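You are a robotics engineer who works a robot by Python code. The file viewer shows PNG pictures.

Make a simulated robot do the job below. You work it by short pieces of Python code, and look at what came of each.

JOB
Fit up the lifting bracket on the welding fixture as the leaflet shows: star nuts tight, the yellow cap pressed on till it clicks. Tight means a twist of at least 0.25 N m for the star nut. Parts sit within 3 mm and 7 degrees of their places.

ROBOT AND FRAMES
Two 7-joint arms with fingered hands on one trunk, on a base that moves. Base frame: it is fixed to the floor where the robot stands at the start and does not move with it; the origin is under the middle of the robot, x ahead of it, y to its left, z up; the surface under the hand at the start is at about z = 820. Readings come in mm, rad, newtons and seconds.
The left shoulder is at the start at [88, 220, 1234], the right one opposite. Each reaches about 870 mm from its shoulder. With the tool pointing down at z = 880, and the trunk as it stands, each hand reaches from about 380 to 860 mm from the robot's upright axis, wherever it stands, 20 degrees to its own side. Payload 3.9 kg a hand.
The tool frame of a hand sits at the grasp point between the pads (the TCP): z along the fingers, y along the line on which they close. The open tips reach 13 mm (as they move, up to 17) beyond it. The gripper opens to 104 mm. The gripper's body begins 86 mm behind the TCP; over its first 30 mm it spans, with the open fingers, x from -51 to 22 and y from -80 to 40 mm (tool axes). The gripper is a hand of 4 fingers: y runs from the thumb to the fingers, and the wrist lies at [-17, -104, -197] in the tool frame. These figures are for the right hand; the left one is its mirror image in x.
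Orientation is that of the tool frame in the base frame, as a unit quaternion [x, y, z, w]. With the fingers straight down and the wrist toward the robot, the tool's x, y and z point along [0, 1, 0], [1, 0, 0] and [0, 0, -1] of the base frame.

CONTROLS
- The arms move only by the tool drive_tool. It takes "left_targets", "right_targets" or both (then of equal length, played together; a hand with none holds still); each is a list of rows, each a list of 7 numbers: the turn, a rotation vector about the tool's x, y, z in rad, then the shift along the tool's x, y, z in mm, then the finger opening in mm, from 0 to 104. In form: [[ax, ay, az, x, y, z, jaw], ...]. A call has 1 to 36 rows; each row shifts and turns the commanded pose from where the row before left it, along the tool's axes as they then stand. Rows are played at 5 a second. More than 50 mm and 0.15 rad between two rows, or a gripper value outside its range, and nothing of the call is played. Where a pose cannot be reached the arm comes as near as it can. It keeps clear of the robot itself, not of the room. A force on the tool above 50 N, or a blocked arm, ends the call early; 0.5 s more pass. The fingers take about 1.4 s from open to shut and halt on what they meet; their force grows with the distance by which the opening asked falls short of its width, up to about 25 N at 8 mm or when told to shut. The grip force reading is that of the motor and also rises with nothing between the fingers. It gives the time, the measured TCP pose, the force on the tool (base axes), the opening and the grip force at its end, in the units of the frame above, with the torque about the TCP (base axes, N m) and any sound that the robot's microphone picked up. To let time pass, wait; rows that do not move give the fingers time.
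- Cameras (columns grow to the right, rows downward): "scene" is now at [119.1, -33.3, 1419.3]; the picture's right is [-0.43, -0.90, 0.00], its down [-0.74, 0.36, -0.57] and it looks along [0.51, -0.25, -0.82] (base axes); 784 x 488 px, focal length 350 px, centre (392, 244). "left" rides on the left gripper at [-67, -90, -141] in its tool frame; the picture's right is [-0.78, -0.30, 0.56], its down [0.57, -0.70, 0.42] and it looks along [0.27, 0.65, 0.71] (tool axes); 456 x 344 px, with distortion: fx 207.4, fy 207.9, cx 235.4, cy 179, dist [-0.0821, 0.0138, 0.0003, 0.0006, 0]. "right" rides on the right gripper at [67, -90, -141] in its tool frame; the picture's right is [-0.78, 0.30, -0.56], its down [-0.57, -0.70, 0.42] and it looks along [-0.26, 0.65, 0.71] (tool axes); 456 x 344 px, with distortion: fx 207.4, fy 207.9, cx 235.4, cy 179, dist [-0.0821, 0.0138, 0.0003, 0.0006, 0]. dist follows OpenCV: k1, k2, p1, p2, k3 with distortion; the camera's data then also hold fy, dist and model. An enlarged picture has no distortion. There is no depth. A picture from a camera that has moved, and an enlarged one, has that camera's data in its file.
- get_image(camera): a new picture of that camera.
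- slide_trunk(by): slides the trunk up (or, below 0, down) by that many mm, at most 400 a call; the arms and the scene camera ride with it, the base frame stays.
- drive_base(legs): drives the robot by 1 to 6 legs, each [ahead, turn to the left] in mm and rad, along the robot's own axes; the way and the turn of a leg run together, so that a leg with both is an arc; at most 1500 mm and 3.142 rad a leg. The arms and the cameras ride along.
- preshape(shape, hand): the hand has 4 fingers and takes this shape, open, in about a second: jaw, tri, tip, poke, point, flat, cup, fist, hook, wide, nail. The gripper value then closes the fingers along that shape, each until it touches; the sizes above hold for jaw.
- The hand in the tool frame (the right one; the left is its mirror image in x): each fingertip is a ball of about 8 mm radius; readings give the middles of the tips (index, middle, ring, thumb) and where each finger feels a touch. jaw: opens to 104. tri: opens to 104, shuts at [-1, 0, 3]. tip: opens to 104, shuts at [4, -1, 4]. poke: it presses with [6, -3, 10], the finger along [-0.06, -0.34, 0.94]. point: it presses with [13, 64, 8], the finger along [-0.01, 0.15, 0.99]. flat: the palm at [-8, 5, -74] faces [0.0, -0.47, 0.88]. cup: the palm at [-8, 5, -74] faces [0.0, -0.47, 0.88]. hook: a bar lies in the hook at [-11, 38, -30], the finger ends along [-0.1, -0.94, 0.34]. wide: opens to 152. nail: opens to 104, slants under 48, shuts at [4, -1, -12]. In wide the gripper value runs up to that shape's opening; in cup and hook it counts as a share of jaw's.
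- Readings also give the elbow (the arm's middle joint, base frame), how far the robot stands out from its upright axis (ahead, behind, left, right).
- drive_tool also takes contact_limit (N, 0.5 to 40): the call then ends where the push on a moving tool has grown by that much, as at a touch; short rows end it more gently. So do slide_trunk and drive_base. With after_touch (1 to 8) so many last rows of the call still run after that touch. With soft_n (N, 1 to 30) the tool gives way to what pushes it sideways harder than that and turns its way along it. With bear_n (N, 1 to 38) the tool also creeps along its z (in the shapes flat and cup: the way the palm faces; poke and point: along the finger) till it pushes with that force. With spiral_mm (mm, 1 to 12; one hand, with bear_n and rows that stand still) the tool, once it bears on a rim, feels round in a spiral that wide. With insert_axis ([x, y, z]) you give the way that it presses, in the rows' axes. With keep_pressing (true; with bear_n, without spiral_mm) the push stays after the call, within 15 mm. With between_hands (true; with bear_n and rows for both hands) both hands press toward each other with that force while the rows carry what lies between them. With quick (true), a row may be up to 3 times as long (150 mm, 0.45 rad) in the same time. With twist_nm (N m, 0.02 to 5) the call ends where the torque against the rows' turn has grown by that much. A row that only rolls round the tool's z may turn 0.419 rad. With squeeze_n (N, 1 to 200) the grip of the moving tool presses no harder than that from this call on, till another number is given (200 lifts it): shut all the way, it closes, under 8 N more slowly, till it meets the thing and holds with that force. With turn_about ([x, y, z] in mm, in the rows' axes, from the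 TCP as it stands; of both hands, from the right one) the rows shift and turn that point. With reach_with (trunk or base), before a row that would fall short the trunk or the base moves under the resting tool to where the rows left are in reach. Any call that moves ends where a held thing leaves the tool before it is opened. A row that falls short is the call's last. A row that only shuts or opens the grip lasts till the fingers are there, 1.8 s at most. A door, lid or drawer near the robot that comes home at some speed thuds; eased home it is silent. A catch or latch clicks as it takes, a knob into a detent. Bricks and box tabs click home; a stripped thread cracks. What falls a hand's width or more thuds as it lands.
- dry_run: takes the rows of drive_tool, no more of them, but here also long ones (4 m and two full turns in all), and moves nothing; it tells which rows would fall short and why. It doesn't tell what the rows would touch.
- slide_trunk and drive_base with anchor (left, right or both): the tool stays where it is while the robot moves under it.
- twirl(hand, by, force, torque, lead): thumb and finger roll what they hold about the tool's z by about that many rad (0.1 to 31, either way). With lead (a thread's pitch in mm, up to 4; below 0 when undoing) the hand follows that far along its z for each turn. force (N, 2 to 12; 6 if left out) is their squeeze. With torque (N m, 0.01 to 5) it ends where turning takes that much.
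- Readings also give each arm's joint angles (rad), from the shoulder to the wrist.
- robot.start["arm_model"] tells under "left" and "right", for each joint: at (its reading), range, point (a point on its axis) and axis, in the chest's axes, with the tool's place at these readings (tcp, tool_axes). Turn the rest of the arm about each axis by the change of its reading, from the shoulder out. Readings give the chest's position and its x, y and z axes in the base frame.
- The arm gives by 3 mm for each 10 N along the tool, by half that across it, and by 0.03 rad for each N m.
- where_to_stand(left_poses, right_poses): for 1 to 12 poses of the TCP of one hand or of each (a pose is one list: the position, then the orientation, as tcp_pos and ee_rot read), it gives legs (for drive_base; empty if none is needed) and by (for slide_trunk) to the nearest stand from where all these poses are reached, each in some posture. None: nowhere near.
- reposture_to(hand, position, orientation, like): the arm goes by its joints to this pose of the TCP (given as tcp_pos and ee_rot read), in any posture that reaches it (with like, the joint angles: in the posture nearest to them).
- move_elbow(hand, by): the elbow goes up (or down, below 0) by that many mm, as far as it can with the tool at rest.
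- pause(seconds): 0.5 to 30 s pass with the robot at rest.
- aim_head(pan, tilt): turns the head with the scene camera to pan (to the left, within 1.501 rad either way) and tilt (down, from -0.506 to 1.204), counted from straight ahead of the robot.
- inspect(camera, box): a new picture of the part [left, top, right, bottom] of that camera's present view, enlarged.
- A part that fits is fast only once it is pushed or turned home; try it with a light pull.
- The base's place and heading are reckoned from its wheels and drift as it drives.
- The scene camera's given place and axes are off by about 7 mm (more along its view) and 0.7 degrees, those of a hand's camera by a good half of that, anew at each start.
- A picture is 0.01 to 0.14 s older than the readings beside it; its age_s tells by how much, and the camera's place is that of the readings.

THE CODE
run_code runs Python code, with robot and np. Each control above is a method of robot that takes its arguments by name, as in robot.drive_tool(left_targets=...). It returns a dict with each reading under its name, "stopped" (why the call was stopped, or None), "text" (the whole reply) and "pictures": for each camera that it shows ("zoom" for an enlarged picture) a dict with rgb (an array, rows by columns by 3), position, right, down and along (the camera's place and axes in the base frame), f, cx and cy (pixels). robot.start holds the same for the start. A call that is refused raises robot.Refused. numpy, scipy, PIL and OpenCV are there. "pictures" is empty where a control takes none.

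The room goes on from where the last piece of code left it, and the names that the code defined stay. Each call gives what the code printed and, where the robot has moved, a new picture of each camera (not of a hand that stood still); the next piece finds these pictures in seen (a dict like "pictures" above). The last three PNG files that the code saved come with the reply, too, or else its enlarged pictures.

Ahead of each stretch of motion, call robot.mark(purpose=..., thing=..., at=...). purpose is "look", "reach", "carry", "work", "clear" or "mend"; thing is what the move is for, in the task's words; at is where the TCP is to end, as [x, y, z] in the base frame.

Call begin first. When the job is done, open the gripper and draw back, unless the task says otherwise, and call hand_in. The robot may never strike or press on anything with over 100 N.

Request:
begin()

```text
The code runs in /workdir/runs/start0.
time: 0.0
left_tcp_pos: [595.4, 106.1, 1134.5]
left_ee_rot: [0.707, 0.707, -0.001, 0.0]
left_force: [-0.2, -0.1, -0.1]
left_ft_torque: [-0.01, -0.02, 0.02]
left_finger_gap: 103.8
left_grip_force: 0.1
left_shape: jaw
left_fingertips: [[-12.2, 59.2, 2.5], [11.5, 60.7, 4.2], [35.4, 60.3, 1.0], [-0.4, -59.7, 0.6]]
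left_joint angles: [1.028, 0.84, -0.679, 2.016, 0.84, -1.717, 1.065]
left_elbow: [321.7, 378.9, 1168.8]
right_tcp_pos: [437.7, -406.9, 1038.5]
right_ee_rot: [0.707, 0.707, 0.0, 0.001]
right_force: [0.0, -0.5, 0.2]
right_ft_torque: [0.03, 0.01, 0.03]
right_finger_gap: 103.7
right_grip_force: 0.1
right_shape: jaw
right_fingertips: [[12.0, 59.6, 3.2], [-10.8, 60.2, 4.4], [-34.9, 58.3, 0.5], [0.0, -60.5, 1.0]]
right_joint angles: [0.176, 2.56, -0.862, 2.316, 0.23, 0.072, 1.96]
right_elbow: [63.6, -398.0, 1453.2]
trunk travel left (down, up): [-677.0, 263.0]
robot x, y, heading: [0.6, 1.7, 0.002]
stands out: [674.0, 235.0, 455.0, 496.0]
chest position: [0.2, -0.1, 1224.9]
chest axes: [[1.0, 0.0, -0.0002], [0.0, 1.0, 0.0001], [0.0002, -0.0001, 1.0]]
head pan, tilt: [-0.449, 0.965]
at 0 s; pictures: scene, right, left
```

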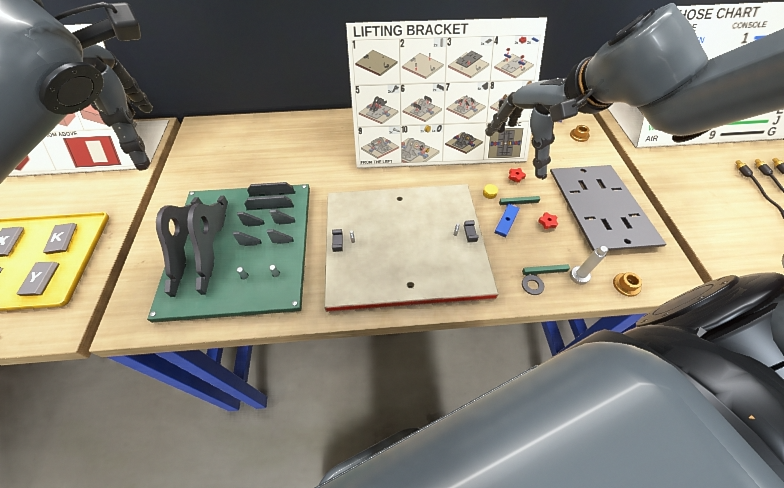

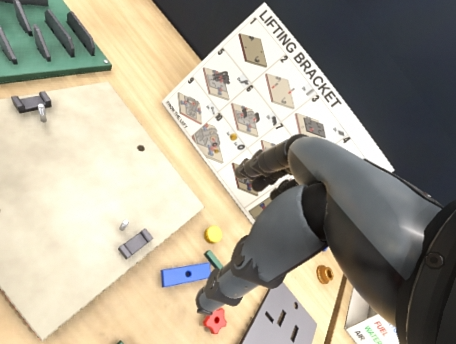

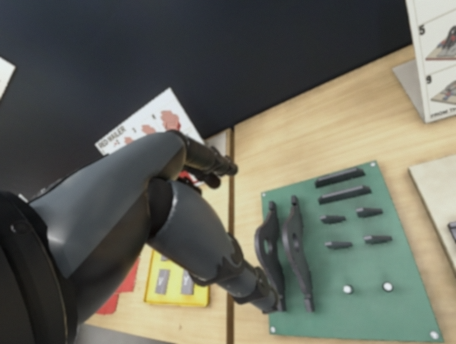

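```python
from PIL import Image
import os
print(robot.start.keys())
def save(p,name,scale=1):
    im=Image.fromarray(p['rgb'])
    if scale!=1: im=im.resize((int(im.width*scale),int(im.height*scale)),Image.LANCZOS)
    im.save(name)
r=robot.inspect(camera='scene',box=[340,10,560,175])
print(r['text'])
p=r['pictures']['zoom']; print(p['rgb'].shape,{k:v for k,v in p.items() if k!='rgb'})
save(p,'leaf.png')
```

```text
dict_keys(['stopped', 'text', 'time', 'left_tcp_pos', 'left_ee_rot', 'left_force', 'left_ft_torque', 'left_finger_gap', 'left_grip_force', 'left_shape', 'left_fingertips', 'left_joint angles', 'left_elbow', 'right_tcp_pos', 'right_ee_rot', 'right_force', 'right_ft_torque', 'right_finger_gap', 'right_grip_force', 'right_shape', 'right_fingertips', 'right_joint angles', 'right_elbow', 'trunk travel left (down, up)', 'robot x, y, heading', 'stands out', 'chest position', 'chest axes', 'head pan, tilt', 'pictures', 'arm_model'])
2.96 times; it has an f, cx and cy of its own
(488, 784, 3) {'position': array([ 119.1,  -33.3, 1419.3]), 'right': array([-0.4344, -0.9007,  0.    ]), 'down': array([-0.7406,  0.3572, -0.5691]), 'along': array([ 0.5126, -0.2472, -0.8223]), 'f': 1036.3, 'cx': 220.5, 'cy': 692.1, 'age_s': 0.069}
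at 0 s; pictures: leaf.png
```

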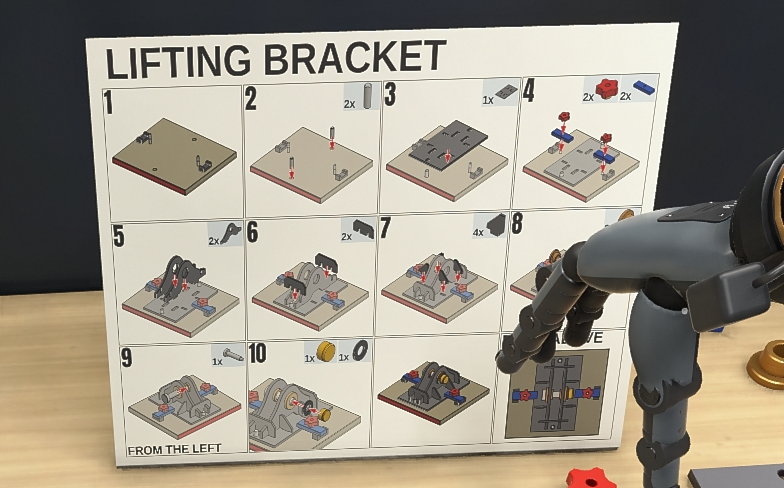

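```python
def zoom(cam,box,name=None):
    r=robot.inspect(camera=cam,box=list(box))
    p=r['pictures']['zoom']
    if name: save(p,name)
    return p
zoom('scene',[348,34,450,88],'a.png')
zoom('scene',[440,30,546,88],'b.png')
zoom('scene',[350,80,450,128],'c.png')
```

```text
at 0 s; pictures: a.png, b.png, c.png
```

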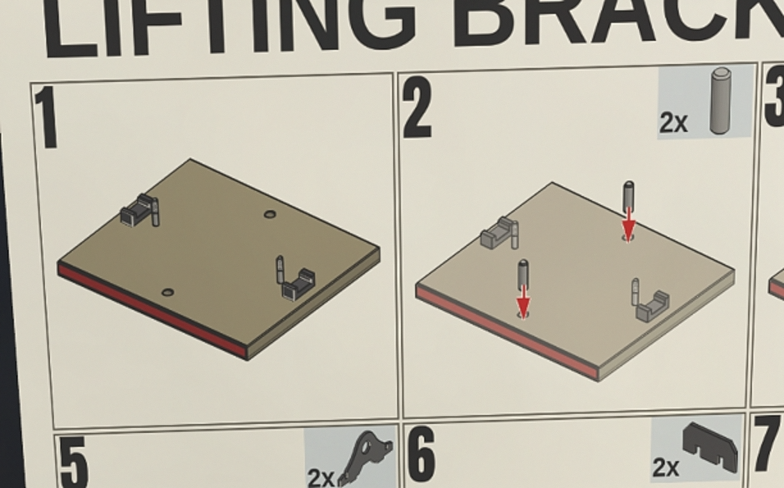

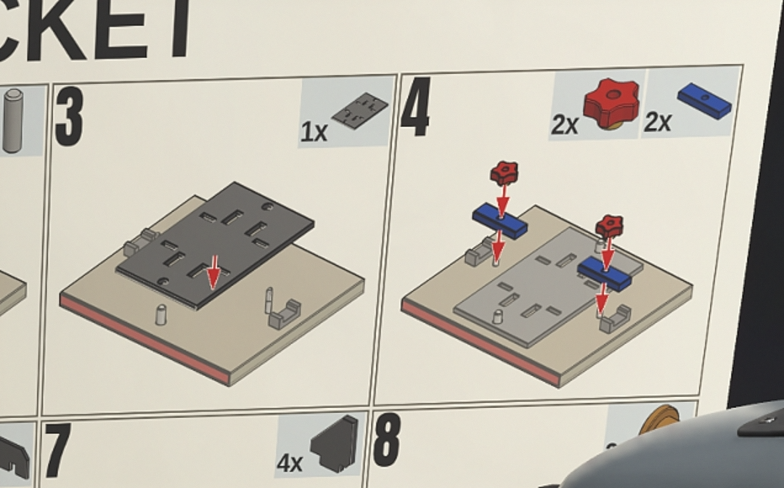

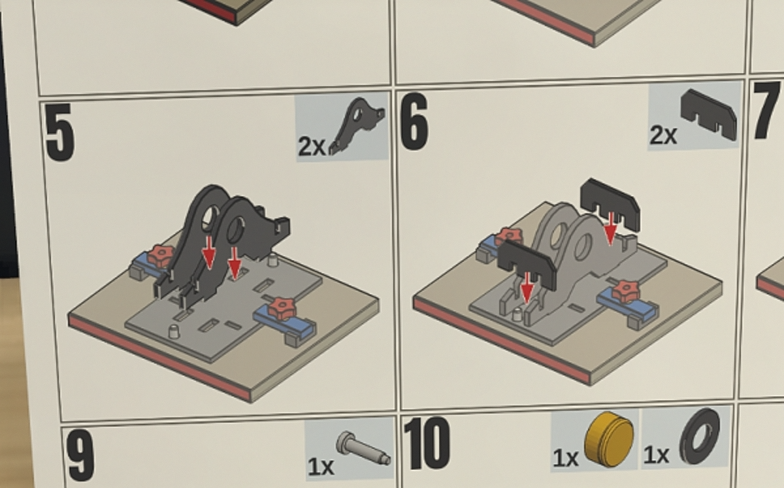

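```python
zoom('scene',[440,75,540,128],'a.png')
zoom('scene',[352,118,452,170],'b.png')
zoom('scene',[440,115,540,170],'c.png')
```

```text
at 0 s; pictures: a.png, b.png, c.png
```

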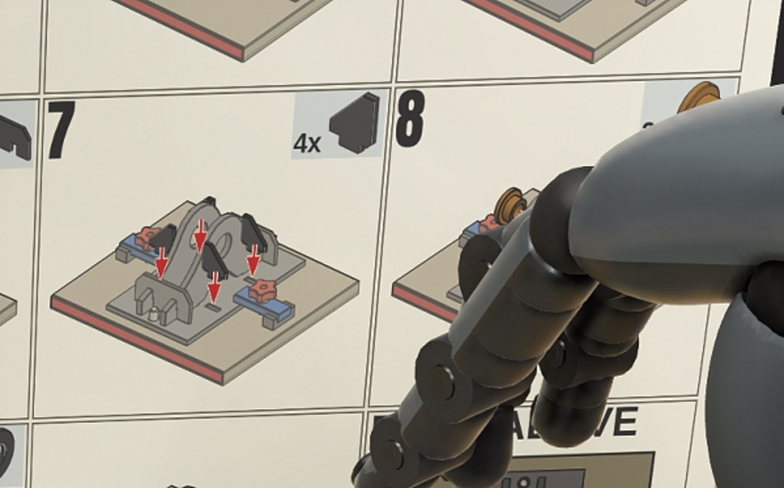

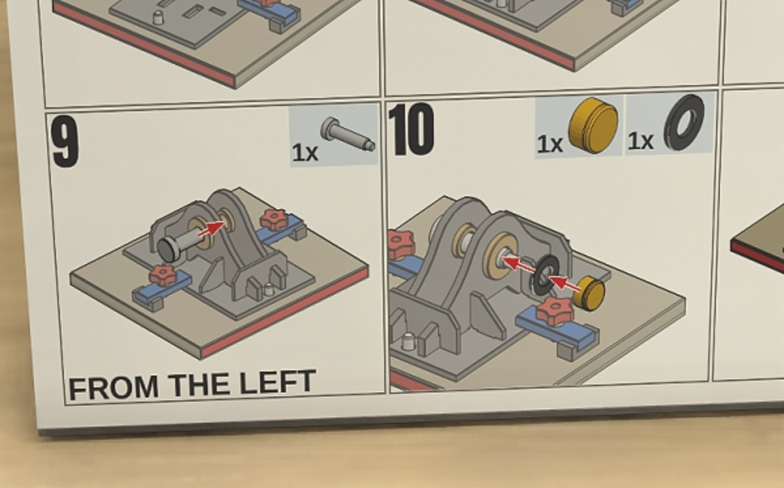

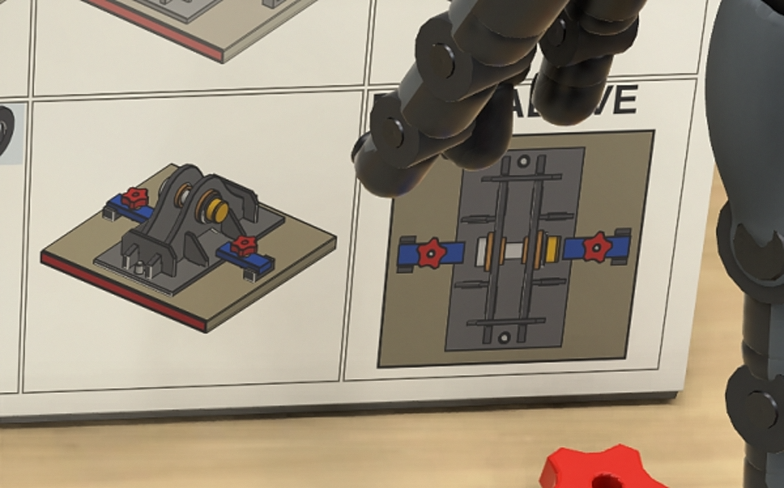

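```python
zoom('scene',[140,170,330,330],'a.png')
zoom('scene',[315,170,510,320],'b.png')
zoom('scene',[470,110,690,310],'c.png')
```

```text
at 0 s; pictures: a.png, b.png, c.png
```

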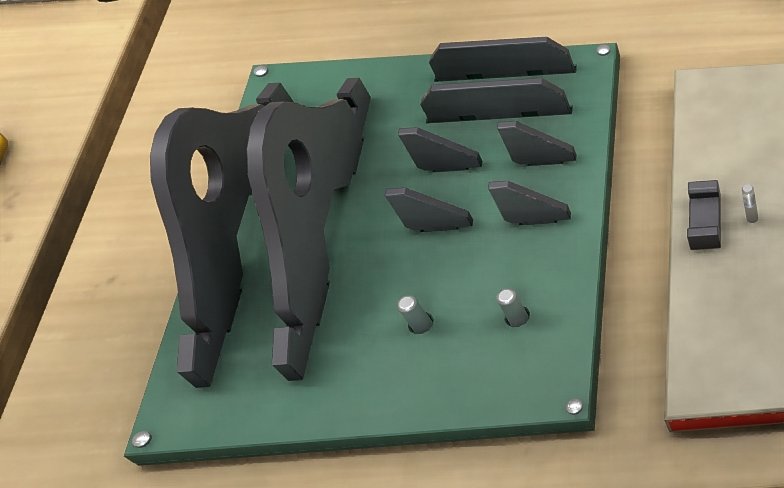

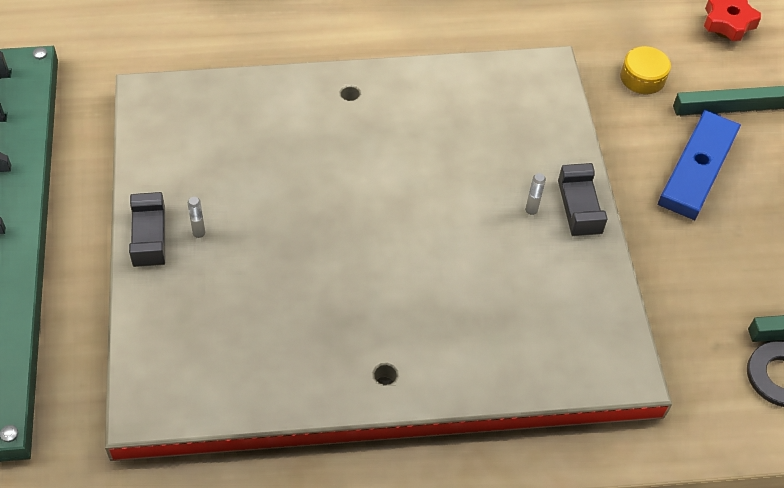

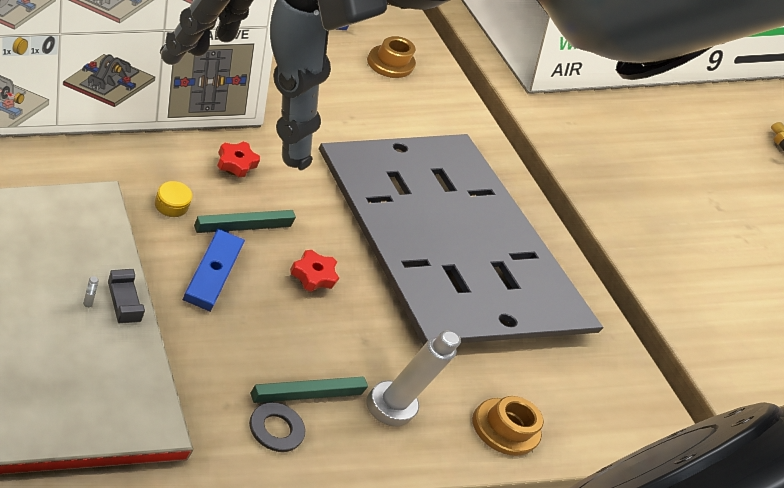

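```python
import cv2
from scipy.spatial.transform import Rotation as Rot
np.set_printoptions(precision=2,suppress=True,linewidth=160)
def ray(p,u,v):
    if 'dist' in p and p.get('dist') is not None and np.any(np.array(p['dist'])!=0):
        K=np.array([[p['f'],0,p['cx']],[0,p.get('fy',p['f']),p['cy']],[0,0,1]])
        x,y=cv2.undistortPoints(np.array([[[u,v]]],float),K,np.array(p['dist'],float))[0,0]
    else:
        x=(u-p['cx'])/p['f']; y=(v-p['cy'])/p.get('fy',p['f'])
    d=np.array(p['along'])+x*np.array(p['right'])+y*np.array(p['down'])
    return np.array(p['position'],float),d/np.linalg.norm(d)
def hit(p,u,v,z):
    o,d=ray(p,u,v); t=(z-o[2])/d[2]; return o+t*d
def proj(p,X):
    X=np.array(X,float)-p['position']
    z=X@p['along']; x=X@p['right']/z; y=X@p['down']/z
    if 'dist' in p and p.get('dist') is not None:
        k1,k2,p1,p2,k3=p['dist']; r2=x*x+y*y; s=1+k1*r2+k2*r2*r2+k3*r2**3
        x,y=x*s+2*p1*x*y+p2*(r2+2*x*x), y*s+p1*(r2+2*y*y)+2*p2*x*y
    return np.array([p['cx']+p['f']*x,p['cy']+p.get('fy',p['f'])*y]).T
def tri(obs):
    A=np.zeros((3,3));b=np.zeros(3)
    for p,u,v in obs:
        o,d=ray(p,u,v); M=np.eye(3)-np.outer(d,d); A+=M;b+=M@o
    X=np.linalg.solve(A,b)
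    res=[np.linalg.norm(np.cross(X-ray(p,u,v)[0],ray(p,u,v)[1])) for p,u,v in obs]
    return X,np.array(res)
S0=robot.start['pictures']
for k,p in S0.items(): print(k,{a:b for a,b in p.items() if a!='rgb'})
zoom('scene',[540,150,680,260],'a.png')
zoom('scene',[475,160,575,245],'b.png')
zoom('scene',[510,235,655,305],'c.png')
s=S0['scene']
for n,(u,v) in dict(fl=(325,309),fr=(497,295),bl=(328,192),br=(470,185),h1=(400,199),h2=(410,285)).items(): print(n,hit(s,u,v,835))
print(robot.start['arm_model'])
```

```text
scene {'position': array([ 119.1,  -33.3, 1419.3]), 'right': array([-0.43, -0.9 ,  0.  ]), 'down': array([-0.74,  0.36, -0.57]), 'along': array([ 0.51, -0.25, -0.82]), 'f': 350.4, 'cx': 392.0, 'cy': 244.0, 'age_s': 0.069}
right {'position': array([ 347.8, -339.2, 1179.6]), 'right': array([ 0.3 , -0.78,  0.56]), 'down': array([-0.7 , -0.57, -0.42]), 'along': array([ 0.65, -0.26, -0.71]), 'f': 207.4, 'cx': 235.4, 'cy': 179.0, 'fy': 207.9, 'dist': array([-0.08,  0.01,  0.  ,  0.  ,  0.  ]), 'model': 'radial', 'age_s': 0.07}
left {'position': array([ 507.3,   39.4, 1277.1]), 'right': array([-0.3 , -0.78, -0.56]), 'down': array([-0.7 ,  0.57, -0.42]), 'along': array([ 0.65,  0.27, -0.71]), 'f': 207.4, 'cx': 235.4, 'cy': 179.0, 'fy': 207.9, 'dist': array([-0.08,  0.01,  0.  ,  0.  ,  0.  ]), 'model': 'radial', 'age_s': 0.091}
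fl [407.69 -38.79 835.  ]
fr [ 296.39 -333.55  835.  ]
bl [ 674.89 -140.76  835.  ]
br [ 553.9  -441.76  835.  ]
h1 [ 585.31 -277.9   835.  ]
h2 [ 384.42 -198.73  835.  ]
{'left': {'at': [1.02835, 0.83881, -0.67858, 2.01586, 0.83915, -1.71705, 1.06517], 'range': [[-1.15192, 2.96706], [-0.40143, 2.56563], [-2.56563, 2.56563], [0.03491, 2.51327], [-2.86234, 2.86234], [-2.00713, 2.00713], [-3.00197, 3.00197]], 'point': [[69.8, 153.6, 0.1], [87.4, 220.2, 9.6], [151.2, 274.1, -14.0], [320.2, 380.1, -59.5], [380.8, 293.9, -18.5], [492.3, 123.2, 107.7], [525.4, 123.2, 63.8]], 'axis': [[0.0, -0.9554, -0.2955], [0.5161, -0.253, 0.8183], [-0.7352, -0.6211, 0.2716], [0.0182, -0.4187, -0.908], [-0.2952, 0.8654, -0.405], [-0.6986, -0.4846, -0.5264], [-0.6018, 0.0, 0.7986]], 'slides': [False, False, False, False, False, False, False], 'tcp': [596.7, 106.3, -88.8], 'tool_axes': [[-0.0002, 1.0, -0.0002], [1.0, 0.0002, 0.0], [0.0, -0.0002, -1.0]]}, 'right': {'at': [0.17558, 2.56005, -0.86237, 2.31588, 0.23038, 0.07086, 1.96053], 'range': [[-1.15192, 2.96706], [-0.40143, 2.56563], [-2.56563, 2.56563], [0.03491, 2.51327], [-2.86234, 2.86234], [-2.00713, 2.00713], [-3.00197, 3.00197]], 'point': [[69.8, -153.5, 0.1], [73.4, -222.9, 0.4], [63.7, -270.8, 72.1], [63.4, -400.4, 230.4], [143.7, -431.7, 157.3], [333.3, -423.4, 10.6], [366.4, -423.4, -33.3]], 'axis': [[0.0, -0.9553, 0.2956], [-0.9846, -0.0517, -0.1671], [-0.1113, -0.5522, 0.8263], [0.6599, 0.5806, 0.4769], [0.6216, -0.0653, -0.7806], [0.7388, 0.3799, 0.5566], [0.6016, 0.0002, -0.7988]], 'slides': [False, False, False, False, False, False, False], 'tcp': [437.7, -406.6, -185.9], 'tool_axes': [[-0.0002, 1.0, 0.0001], [1.0, 0.0002, -0.0002], [-0.0002, 0.0001, -1.0]]}}
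at 0 s; pictures: a.png, b.png, c.png
```

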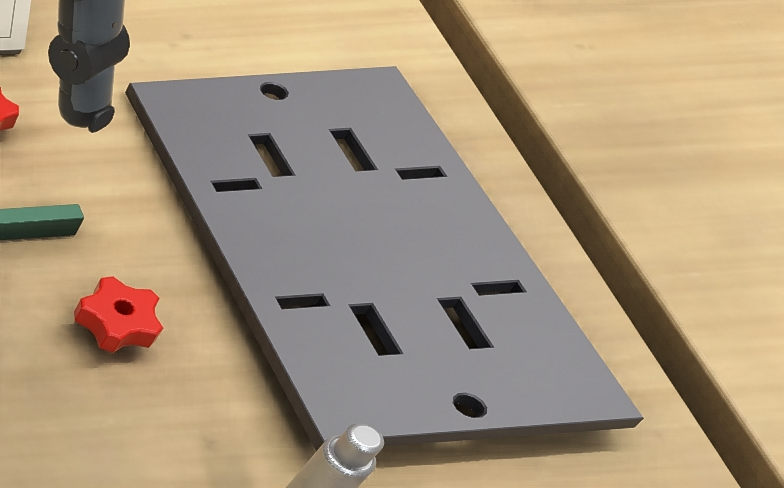

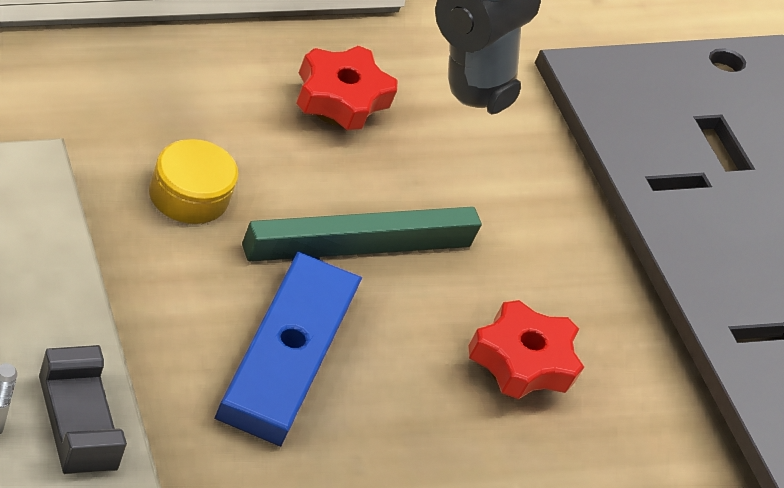

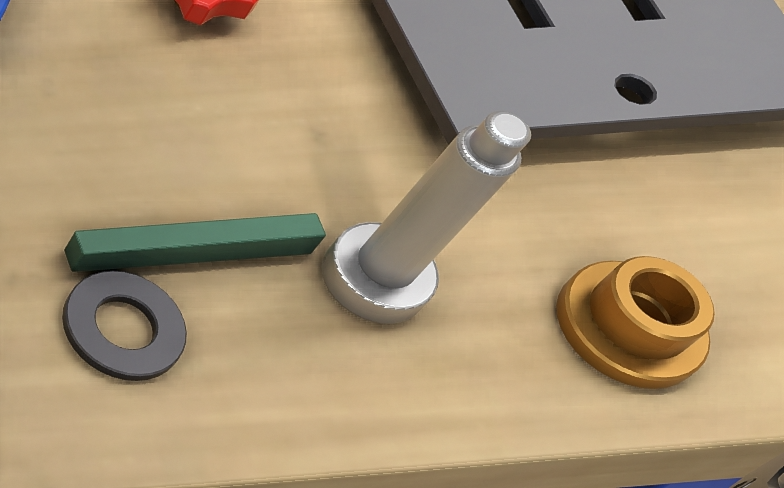

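```python
import time
zoom('right',[0,60,240,344],'a.png')
zoom('right',[150,200,380,344],'b.png')
zoom('left',[240,150,456,344],'c.png')
```

```text
at 0 s; pictures: a.png, b.png, c.png
```

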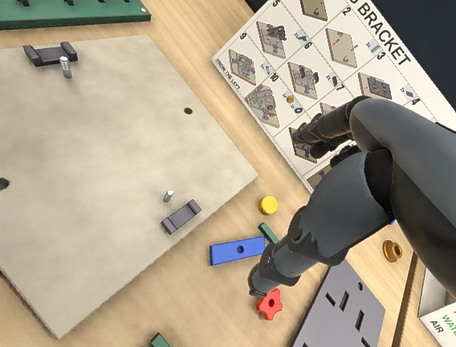

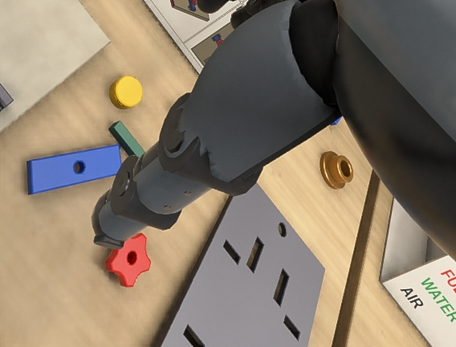

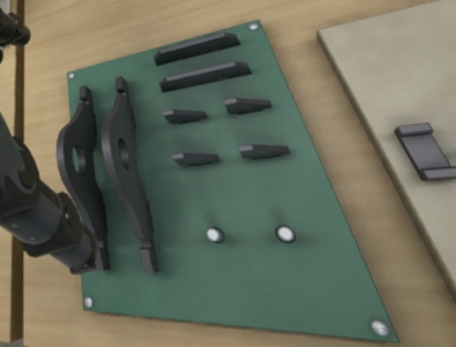

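```python
import pickle
SZ={'scene':(784,488),'left':(456,344),'right':(456,344)}
DB={}
def mosaic(cam,box,key=None,z=6.0):
    W,H=SZ[cam]; tw,th=W/z,H/z
    l,t,r_,b=box
    ov=0.9 if cam=='scene' else 0.8
    nx=max(1,int(np.ceil((r_-l-tw)/(tw*ov)))+1); ny=max(1,int(np.ceil((b-t-th)/(th*ov)))+1)
    xs=np.linspace(l,r_-tw,nx) if nx>1 else [np.clip((l+r_-tw)/2,0,W-tw)]
    ys=np.linspace(t,b-th,ny) if ny>1 else [np.clip((t+b-th)/2,0,H-th)]
    tiles=[]
    for y in ys:
        for x in xs:
            rr=robot.inspect(camera=cam,box=[float(x),float(y),float(x+tw),float(y+th)])
            tiles.append(rr['pictures']['zoom'])
    p0=tiles[0]; f=(350.4 if cam=='scene' else 207.4)*z
    ex=np.array([[-p['cx']/p['f'],-p['cy']/p['f'],(W-p['cx'])/p['f'],(H-p['cy'])/p['f']] for p in tiles])
    x0,y0=ex[:,0].min(),ex[:,1].min(); x1,y1=ex[:,2].max(),ex[:,3].max()
    w,h=int((x1-x0)*f),int((y1-y0)*f); cx,cy=-x0*f,-y0*f
    acc=np.zeros((h,w,3),np.float32); wt=np.zeros((h,w),np.float32)
    wy=np.minimum(np.arange(H)+1,H-np.arange(H)); wx=np.minimum(np.arange(W)+1,W-np.arange(W))
    wm=np.minimum(np.minimum.outer(wy,wx),30).astype(np.float32)
    for p in tiles:
        s=f/p['f']
        M=np.array([[s,0,cx-s*p['cx']+0.5*s-0.5],[0,s,cy-s*p['cy']+0.5*s-0.5]])
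        im=cv2.warpAffine(p['rgb'].astype(np.float32),M,(w,h),flags=cv2.INTER_CUBIC,borderMode=cv2.BORDER_REPLICATE)
        ww=cv2.warpAffine(wm,M,(w,h))
        acc+=im*ww[...,None]; wt+=ww
    rgb=np.clip(acc/np.maximum(wt,1e-6)[...,None],0,255).astype(np.uint8)
    P=dict(rgb=rgb,position=p0['position'],right=p0['right'],down=p0['down'],along=p0['along'],f=f,cx=cx,cy=cy,cam=cam)
    if key: DB[key]=P
    return P
t0=time.time()
rr=robot.inspect(camera='right',box=[100,200,176,257.3]); print(rr['text']); print({k:v for k,v in rr['pictures']['zoom'].items() if k!='rgb'}, rr.keys())
P=mosaic('scene',[120,10,690,340],'s0'); print(P['rgb'].shape,time.time()-t0)
P=mosaic('right',[0,0,380,344],'r0'); print(P['rgb'].shape,time.time()-t0)
P=mosaic('left',[240,100,456,344],'l0'); print(P['rgb'].shape,time.time()-t0)
save(DB['s0'],'a.png',0.45); save(DB['r0'],'b.png',0.45); save(DB['l0'],'c.png',0.6)
```

```text
5.55 times; it has an f, cx and cy of its own
{'position': array([ 347.8, -339.2, 1179.6]), 'right': array([ 0.3 , -0.78,  0.56]), 'down': array([-0.7 , -0.57, -0.42]), 'along': array([ 0.65, -0.26, -0.71]), 'f': 1150.7, 'cx': 788.3, 'cy': -112.6, 'age_s': 0.07} dict_keys(['stopped', 'text', '5.55 times; it has an f, cx and cy of its own', 'pictures'])
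(1980, 3420, 3) 48.18630266189575
(2348, 2580, 3) 112.03308320045471
(1650, 1476, 3) 134.7019600868225
at 0 s; pictures: a.png, b.png, c.png
```

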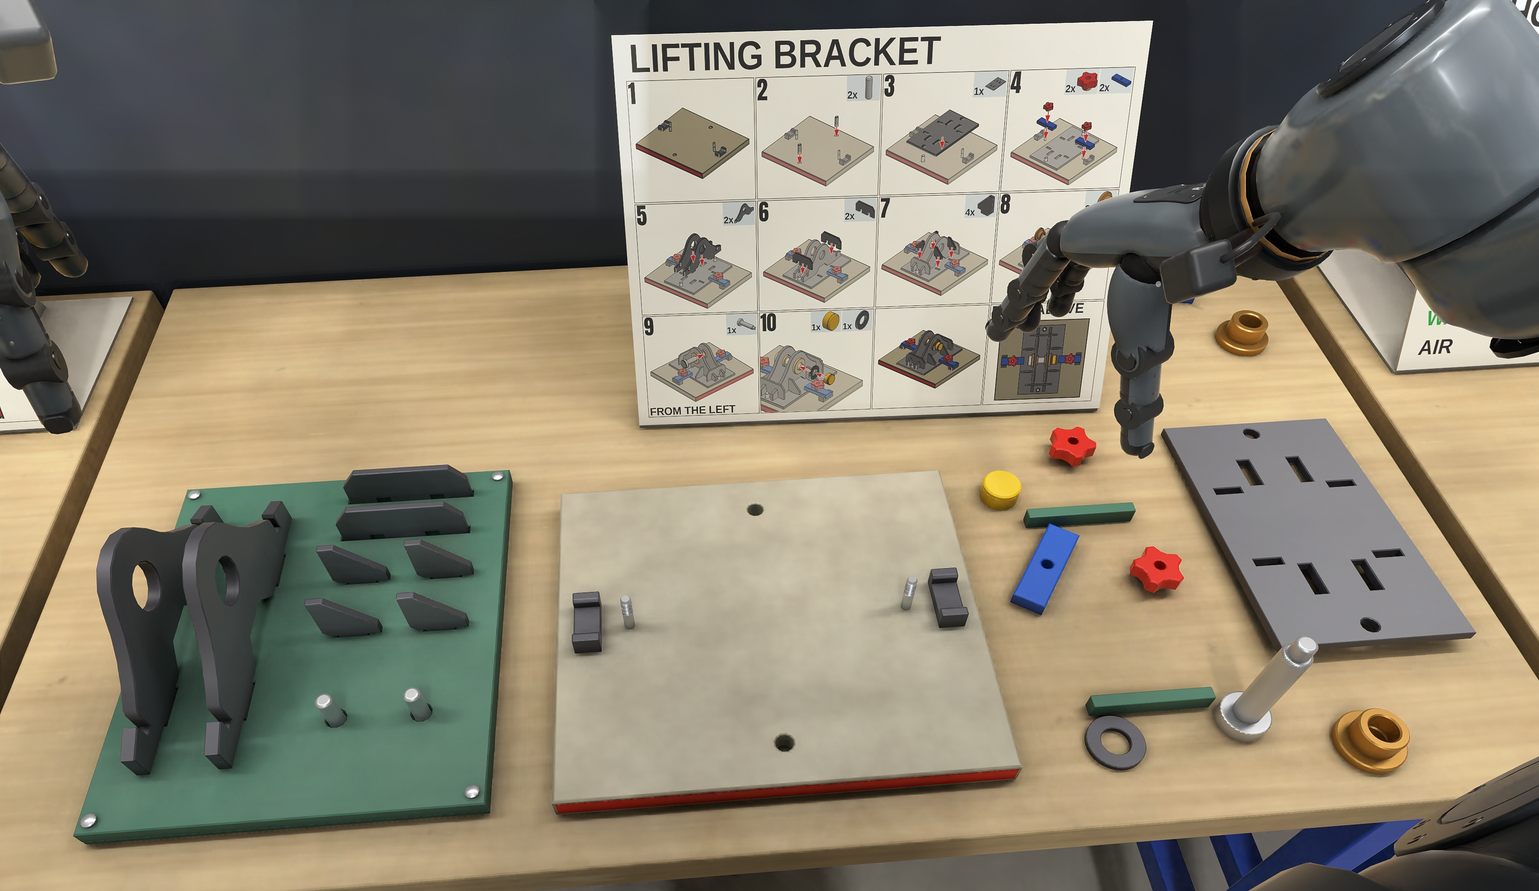

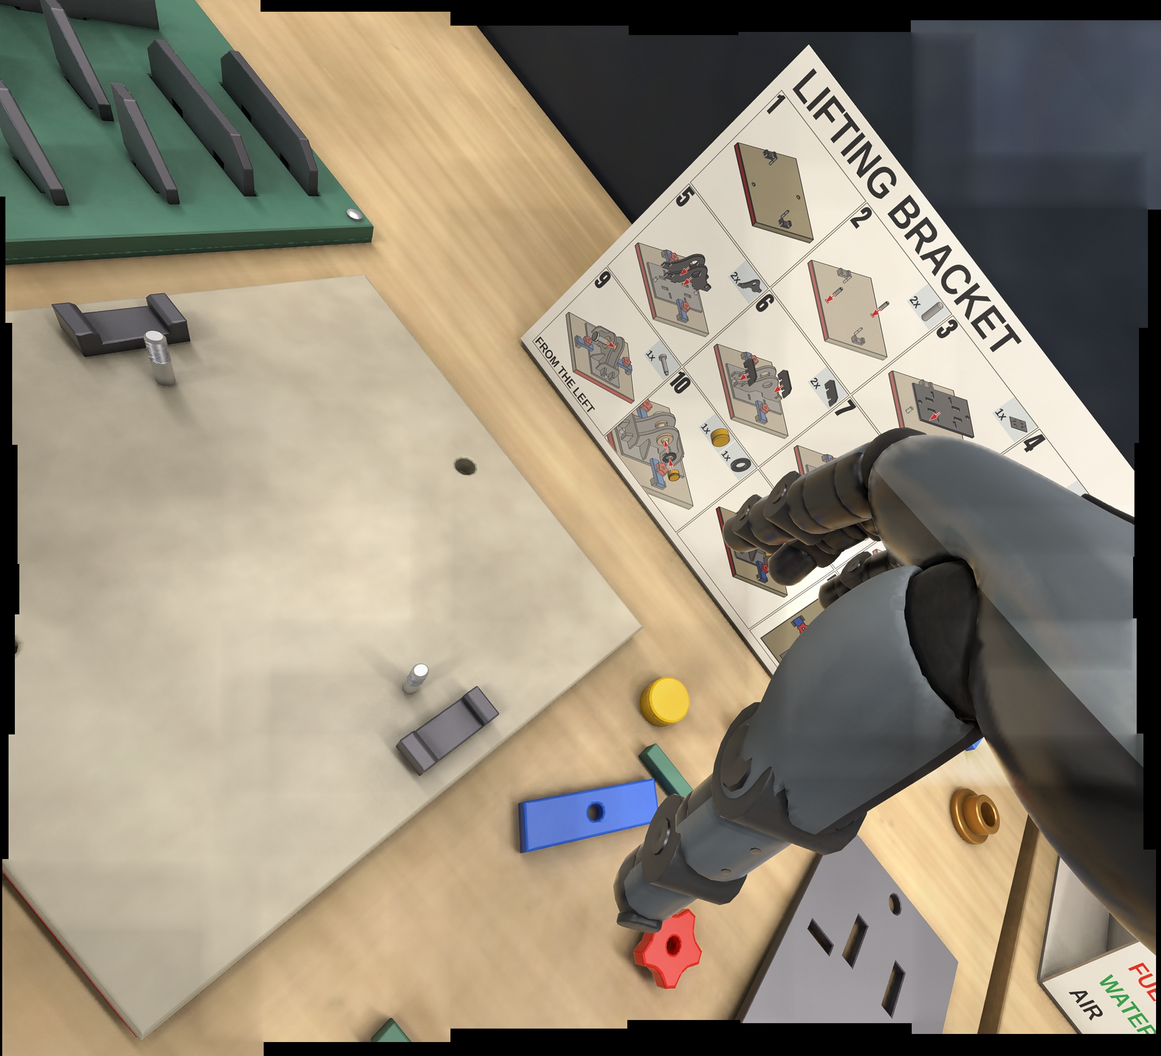

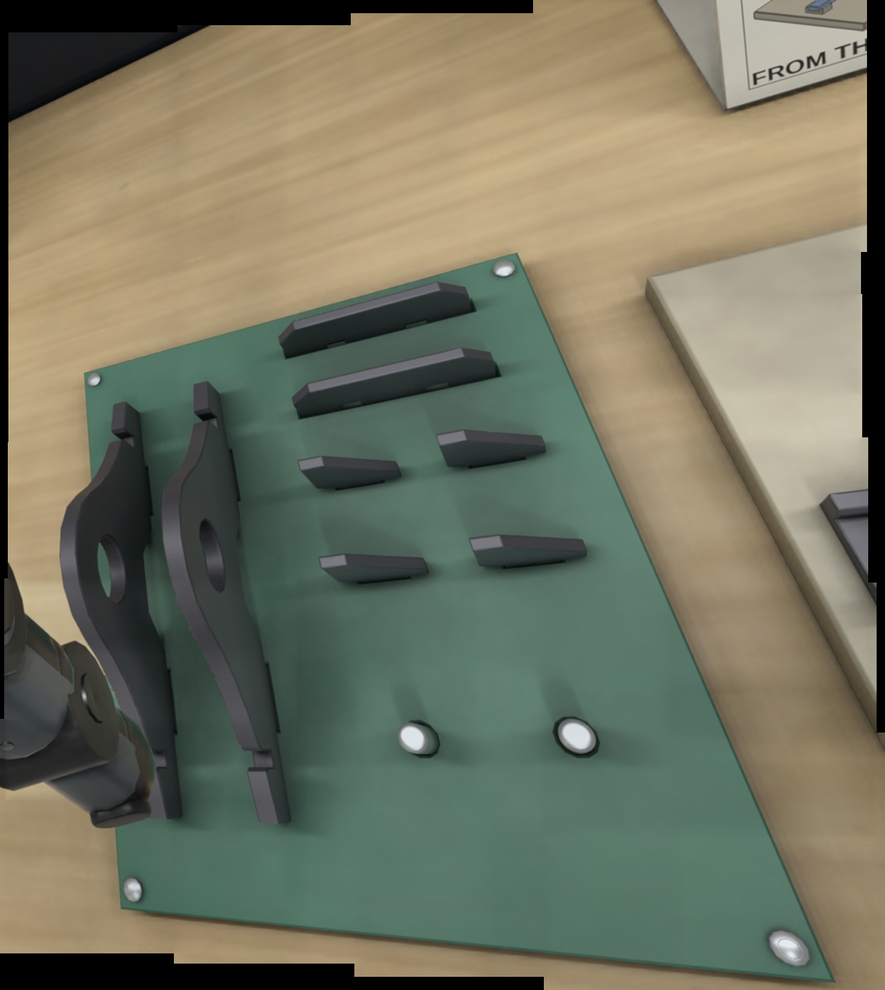

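```python
s0,r0,l0=DB['s0'],DB['r0'],DB['l0']
def T(**k):
    obs=[]
    for n,(u,v) in k.items():
        sc={'s0':.45,'r0':.45,'l0':.6}[n]; obs.append((DB[n],u/sc,v/sc))
    return tri(obs)
L={}
L['farhole']=T(s0=(755,510),r0=(465,466))
L['fix_br']=T(s0=(939,471),r0=(641,627))
L['fix_bl']=T(s0=(562,494),r0=(366,276),l0=(647,279))
L['fix_fr']=T(s0=(1021,767),r0=(143,1036))
L['studL']=T(s0=(626,599),r0=(153,337))
L['studR']=T(s0=(912,581),r0=(420,671))
L['rack_scr_br']=T(s0=(498,477),r0=(354,214),l0=(504,269))
L['rack_scr_fr']=T(s0=(472,792),l0=(789,947))
L['rack_scr_fl']=T(s0=(89,821),l0=(133,889))
L['rack_scr_bl']=T(s0=(194,495),l0=(94,379))
L['dowelL']=T(s0=(323,702),l0=(412,738))
L['dowelR']=T(s0=(411,695),l0=(575,735))
L['cap']=T(s0=(1001,484),r0=(666,699))
L['clamp1']=T(s0=(1047,564),r0=(596,812))
L['nut1']=T(s0=(1160,567),r0=(673,944))
L['platehole']=T(s0=(1251,433),r0=(895,903))
L['bush2']=T(s0=(1249,320),r0=(987,816))
C0=np.array([485,-238.]); a0=-0.372
def toW0(X): 
    d=np.array(X[:2])-C0; c,s_=np.cos(a0),np.sin(a0); return np.array([c*d[0]+s_*d[1],-s_*d[0]+c*d[1],X[2]])
for n,(X,res) in L.items(): print(n,X,toW0(X),res)
for n,(u,v,z) in dict(nearhole=(785,743,835),pl_bl=(1163,429,838),pl_br=(1326,420,838),pl_fr=(1475,632,838),pl_h=(1370,625,838),washer=(1116,742,823),pin=(1244,722,820),bush1=(1372,745,820),nut2=(1073,440,838),clamp2=(1187,302,820),leafL=(640,428,820),leafR=(1100,412,820),front1=(400,880,820),front2=(1400,815,820),g1=(1026,518,820),g2=(1135,518,820),g3=(1090,715,820),g4=(1215,705,820)).items():
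    X=hit(s0,u/.45,v/.45,z); print(n,X,toW0(X))
print(toW0([0,0,0]))
```

```text
farhole [ 574.27 -271.69  848.05] [ 95.41   1.06 848.05] [1.14 1.14]
fix_br [ 541.79 -424.22  855.01] [ 120.59 -152.84  855.01] [0.84 0.84]
fix_bl [ 669.91 -134.09  834.59] [134.5  164.02 834.59] [5.99 1.79 4.6 ]
fix_fr [ 293.88 -330.18  846.69] [-144.54 -155.34  846.69] [0.4 0.4]
studL [ 512.97 -138.43  879.86] [-10.13 102.93 879.86] [1.25 1.25]
studR [ 438.67 -329.2   881.42] [ -10.01 -101.8   881.42] [0.42 0.42]
rack_scr_br [713.3  -92.34 834.69] [159.74 218.68 834.69] [5.46 2.17 3.97]
rack_scr_fr [441.17  11.99 835.05] [-131.7   216.96  835.05] [5.17 5.17]
rack_scr_fl [530.78 245.28 839.14] [-133.01  466.87  839.14] [5.99 5.99]
rack_scr_bl [809.26 143.78 831.54] [163.31 473.53 831.54] [5.53 5.53]
dowelL [538.92  83.13 857.86] [-66.49 318.76 857.86] [5.27 5.27]
dowelR [517.82  27.04 857.36] [-65.76 258.84 857.36] [5.11 5.11]
cap [ 505.84 -459.98  857.55] [ 100.1  -199.22  857.55] [0.89 0.89]
clamp1 [ 429.22 -452.13  845.41] [  25.87 -219.76  845.41] [0.03 0.03]
nut1 [ 387.15 -524.04  850.04] [  12.81 -302.04  850.04] [1.12 1.12]
platehole [ 469.59 -692.64  847.85] [ 150.9  -429.14  847.85] [1.82 1.82]
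bush2 [ 555.26 -748.32  884.73] [ 250.94 -449.88  884.73] [2.94 2.94]
nearhole [ 383.6  -199.74  835.  ] [-108.37   -1.22  835.  ]
pl_bl [ 513.2  -640.72  838.  ] [ 172.65 -364.92  838.  ]
pl_br [ 459.55 -778.12  838.  ] [ 172.61 -512.43  838.  ]
pl_fr [ 241.08 -706.31  838.  ] [ -57.01 -524.94  838.  ]
pl_h [ 279.86 -640.62  838.  ] [ -44.77 -449.65  838.  ]
washer [ 287.75 -415.01  823.  ] [-119.42 -236.6   823.  ]
pin [ 261.44 -510.69  820.  ] [-109.15 -335.29  820.  ]
bush1 [ 207.55 -579.45  820.  ] [-134.36 -418.94  820.  ]
nut2 [ 536.41 -561.15  838.  ] [ 165.35 -282.36  838.  ]
clamp2 [ 660.07 -804.22  820.  ] [ 368.91 -463.86  820.  ]
leafL [ 732.12 -233.88  820.  ] [228.72  93.66 820.  ]
leafR [ 568.1  -622.29  820.  ] [ 217.1 -327.8  820. ]
front1 [410.27  68.47 820.  ] [-181.01  258.35  820.  ]
front2 [ 160.07 -554.93  820.  ] [-187.51 -413.36  820.  ]
g1 [ 491.16 -484.63  820.  ] [  95.39 -227.52  820.  ]
g2 [ 451.37 -567.14  820.  ] [  88.31 -318.85  820.  ]
g3 [ 314.47 -414.08  820.  ] [ -94.86 -226.01  820.  ]
g4 [ 281.54 -501.66  820.  ] [ -93.71 -319.58  820.  ]
[-538.34   45.43    0.  ]
at 0 s; pictures: none, as the robot has not moved
```

```python
AM=robot.start['arm_model']
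def rodr(a,t):
    K=np.array([[0,-a[2],a[1]],[a[2],0,-a[0]],[-a[1],a[0],0]]); return np.eye(3)+np.sin(t)*K+(1-np.cos(t))*K@K
class Arm:
    def __init__(s,m):
        s.at=np.array(m['at']); s.rng=np.array(m['range']); s.pt=np.array(m['point']); s.ax=np.array(m['axis']); s.ax/=np.linalg.norm(s.ax,axis=1)[:,None]
        s.tcp=np.array(m['tcp']); s.R0=Rot.from_matrix(np.array(m['tool_axes']).T).as_matrix()
    def fk(s,q):
        R=np.eye(3);t=np.zeros(3);P=[];A=[]
        for i in range(7):
            P.append(R@s.pt[i]+t);A.append(R@s.ax[i])
            Ri=rodr(s.ax[i],q[i]-s.at[i]); t=t+R@(s.pt[i]-Ri@s.pt[i]); R=R@Ri
        return R@s.tcp+t,R@s.R0,np.array(P),np.array(A)
    def ik(s,p,R,q0,it=60,margin=0.03):
        q=np.array(q0,float)
        for k in range(it):
            x,Rc,P,A=s.fk(q)
            e=np.r_[(p-x)/300,Rot.from_matrix(R@Rc.T).as_rotvec()]
            if np.linalg.norm(e)<1e-3: return q,True
            J=np.vstack([np.cross(A,x-P).T/300,A.T])
            w=np.ones(7)
            for _ in range(3):
                Jw=J*w; dq=w*(Jw.T@np.linalg.solve(Jw@Jw.T+2e-3*np.eye(6),e))
                bad=((q<=s.rng[:,0]+margin+1e-6)&(dq<0))|((q>=s.rng[:,1]-margin-1e-6)&(dq>0))
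                if not bad.any(): break
                w[bad]=0
            n=np.abs(dq).max()
            if n>0.4: dq*=0.4/n
            q=np.clip(q+dq,s.rng[:,0]+margin,s.rng[:,1]-margin)
        return q,False
ARM={h:Arm(AM[h]) for h in('left','right')}
def Rz(a): return rodr(np.array([0,0,1.]),a)
def Rx(a): return rodr(np.array([1.,0,0]),a)
def Ry(a): return rodr(np.array([0,1.,0]),a)
RD=np.array([[0,1,0],[1,0,0],[0,0,-1.]]).T
D=np.pi/180
rng=np.random.default_rng(0)
def reach(h,p,R,n=8):
    a=ARM[h]
    for k in range(n):
        q0=a.at if k==0 else rng.uniform(a.rng[:,0],a.rng[:,1])
        q,ok=a.ik(p,R,q0,40)
        if ok: return q
    return None
for h in ARM: print(h,ARM[h].fk(robot.start[h+'_joint angles'])[0])
def chestpose(Xw,Rw,stand,zc=1225):
    Rb=Rz(stand[2]); return Rb.T@(np.array(Xw,float)-[stand[0],stand[1],zc]),Rb.T@Rw
t0=time.time()
for stand in [(-480,20,0)]:
  for zc in (1225,1350):
    for h,n,X in [('left','gusset rack',(30,290,850)),('left','centre',(0,40,860)),('right','centre',(0,0,860)),('right','plate',(57,-440,840)),('right','clamp2',(380,-470,830)),('right','bush2',(300,-500,830))]:
        print(stand,zc,h,n,[y for y in range(-180,180,20) if reach(h,*chestpose(X,Rz(y*D)@RD,stand,zc),n=6) is not None])
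print(time.time()-t0)
```

```text
left [596.63 106.75 -89.16]
right [ 437.75 -406.16 -185.76]
(-480, 20, 0) 1225 left gusset rack [-180, -160, -140, -120, -100, -80, -60, -40, -20, 0, 20, 40, 60, 80, 100, 120, 140, 160]
(-480, 20, 0) 1225 left centre [-180, -160, -140, -120, -100, -80, -60, -40, -20, 0, 20, 40, 60, 80, 120, 140, 160]
(-480, 20, 0) 1225 right centre [-180, -160, -120, -100, -80, -60, -40, -20, 0, 20, 40, 60, 80, 120, 140, 160]
(-480, 20, 0) 1225 right plate [-180, -160, -140, -120, -100, -80, -60, -40, -20, 0, 20, 40, 60, 80, 100, 120, 160]
(-480, 20, 0) 1225 right clamp2 []
(-480, 20, 0) 1225 right bush2 []
(-480, 20, 0) 1350 left gusset rack [-180, -160, -140, -120, -100, -80, -60, -40, -20, 0, 20, 40, 60, 80, 100, 120, 160]
(-480, 20, 0) 1350 left centre [-180, -160, -140, -120, -100, -80, -60, -40, -20, 0, 20, 40, 60, 80, 100, 120, 140, 160]
(-480, 20, 0) 1350 right centre [-180, -160, -140, -120, -100, -80, -60, -40, -20, 0, 20, 40, 60, 80, 100, 120, 140, 160]
(-480, 20, 0) 1350 right plate [-140, -120, -100, -80, -60, -40, -20, 0, 20, 40, 60]
(-480, 20, 0) 1350 right clamp2 []
(-480, 20, 0) 1350 right bush2 []
17.423969268798828
at 0 s; pictures: none, as the robot has not moved
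```

```python
print('bush2',toW0(hit(s0,1242/.45,338/.45,823)))
print('leafTL',toW0(T(s0=(612,36),r0=(808,45))[0]))
s=S0['scene']
for n,(u,v) in dict(a=(265,405),b=(237,410),c=(560,350),d=(583,335)).items(): print(n,toW0(hit(s,u,v,0)))
for n,(u,v) in dict(benchL=(90,352),benchBL=(183,118),benchR=(695,275),benchR2=(603,125),chart=(636,147)).items(): print(n,toW0(hit(s,u,v,820)))
zoom('scene',[60,300,420,488],'a.png')
zoom('scene',[480,270,784,420],'b.png')
zoom('right',[290,215,366,272],'c.png')
```

```text
bush2 [ 305.84 -495.15  823.  ]
leafTL [ 365.64   90.82 1085.9 ]
a [-128.82  511.59    0.  ]
b [-138.13  612.95    0.  ]
c [ -12.33 -659.83    0.  ]
d [  41.71 -777.57    0.  ]
benchL [-186.21  559.21  820.  ]
benchBL [466.01 569.85 820.  ]
benchR [-121.33 -560.71  820.  ]
benchR2 [ 346.2  -576.75  820.  ]
chart [ 252.31 -623.7   820.  ]
at 0 s; pictures: a.png, b.png, c.png
```

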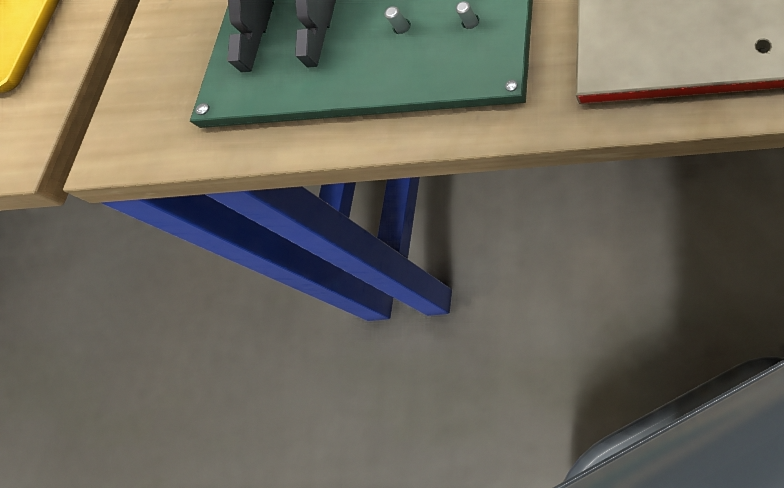

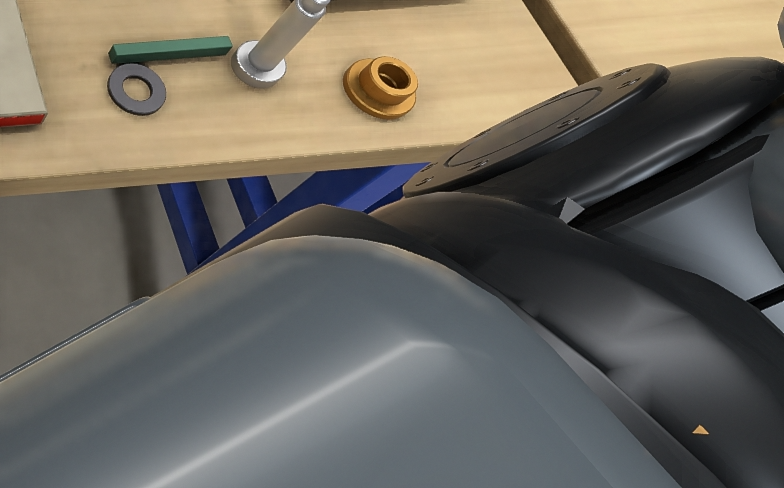

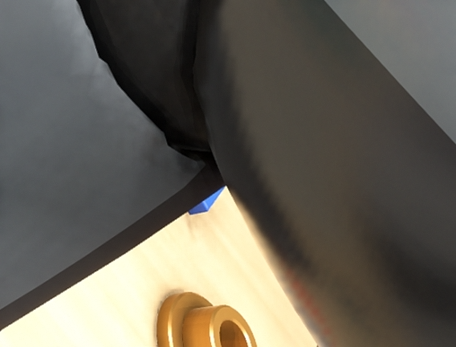

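```python
def asbase(X,R,stand):
    Rb=Rz(stand[2]); p=Rb.T@(np.array(X,float)-[stand[0],stand[1],0]); return list(map(float,np.r_[p,Rot.from_matrix(Rb.T@R).as_quat()]))
def Y(y,tilt=0): return Rz(y*D)@RD@Ry(tilt*D)
tests=[('left','dowel',(-66,319,850),Y(-45)),('left','nearhole',(-108,0,850),Y(-60)),('left','farhole',(108,0,850),Y(-60)),('left','lug',(15,430,900),Y(-90)),('left','lugplace',(0,-20,900),Y(-90)),
('left','cross',(150,300,850),Y(0)),('left','crossnear',(-85,0,880),Y(0)),('left','gus180',(45,40,870),Y(180)),('left','gusrack180',(60,260,860),Y(180)),
('right','washer',(-119,-237,830),Y(45)),('right','pin',(-109,-335,900),Y(45)),('right','bush1',(-134,-419,840),Y(45)),('right','plate',(57,-440,840),Y(90)),('right','platepl',(0,0,850),Y(90)),
('right','cap',(0,-55,920),Y(0,65)),('right','bush2',(305,-495,840),Y(20)),('right','clamp2',(390,-480,830),Y(30,25))]
for stand in [(-480,-110,0),(-480,-110,30*D)]:
  for h,n,X,R in tests:
    if stand[2]!=0 and n not in('bush2','clamp2'): continue
    r=robot.where_to_stand(**{h+'_poses':[asbase(X,R,stand)]})
    print(stand,h,n,r['text'].replace('\n',' | ')[:200])
```

```text
(-480, -110, 0) left dowel legs: [] | by: 0.0
(-480, -110, 0) left nearhole legs: [] | by: 0.0
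(-480, -110, 0) left farhole legs: [] | by: 0.0
(-480, -110, 0) left lug legs: [[0.0, 0.785], [106.1, 0.0], [0.0, -0.785]] | by: 0.0
(-480, -110, 0) left lugplace legs: [] | by: 0.0
(-480, -110, 0) left cross legs: [] | by: 0.0
(-480, -110, 0) left crossnear legs: [] | by: 0.0
(-480, -110, 0) left gus180 legs: [[75.0, 0.0]] | by: 0.0
(-480, -110, 0) left gusrack180 legs: [[75.0, 0.0]] | by: -100.0
(-480, -110, 0) right washer legs: [] | by: 0.0
(-480, -110, 0) right pin legs: [] | by: 0.0
(-480, -110, 0) right bush1 legs: [] | by: 0.0
(-480, -110, 0) right plate legs: [[75.0, 0.0]] | by: 0.0
(-480, -110, 0) right platepl legs: [] | by: 0.0
(-480, -110, 0) right cap legs: [] | by: 0.0
(-480, -110, 0) right bush2 legs: [[0.0, -0.785], [212.1, 0.0], [0.0, 0.785]] | by: 0.0
(-480, -110, 0) right clamp2 legs: [[0.0, -0.588], [270.4, 0.0], [0.0, 0.85]] | by: -100.0
(-480, -110, 0.5235987755982988) right bush2 legs: [[0.0, -1.571], [150.0, 0.0], [0.0, 1.571]] | by: 0.0
(-480, -110, 0.5235987755982988) right clamp2 legs: [[0.0, -1.326], [309.2, 0.0], [0.0, 1.326]] | by: 0.0
at 0 s; pictures: scene
```

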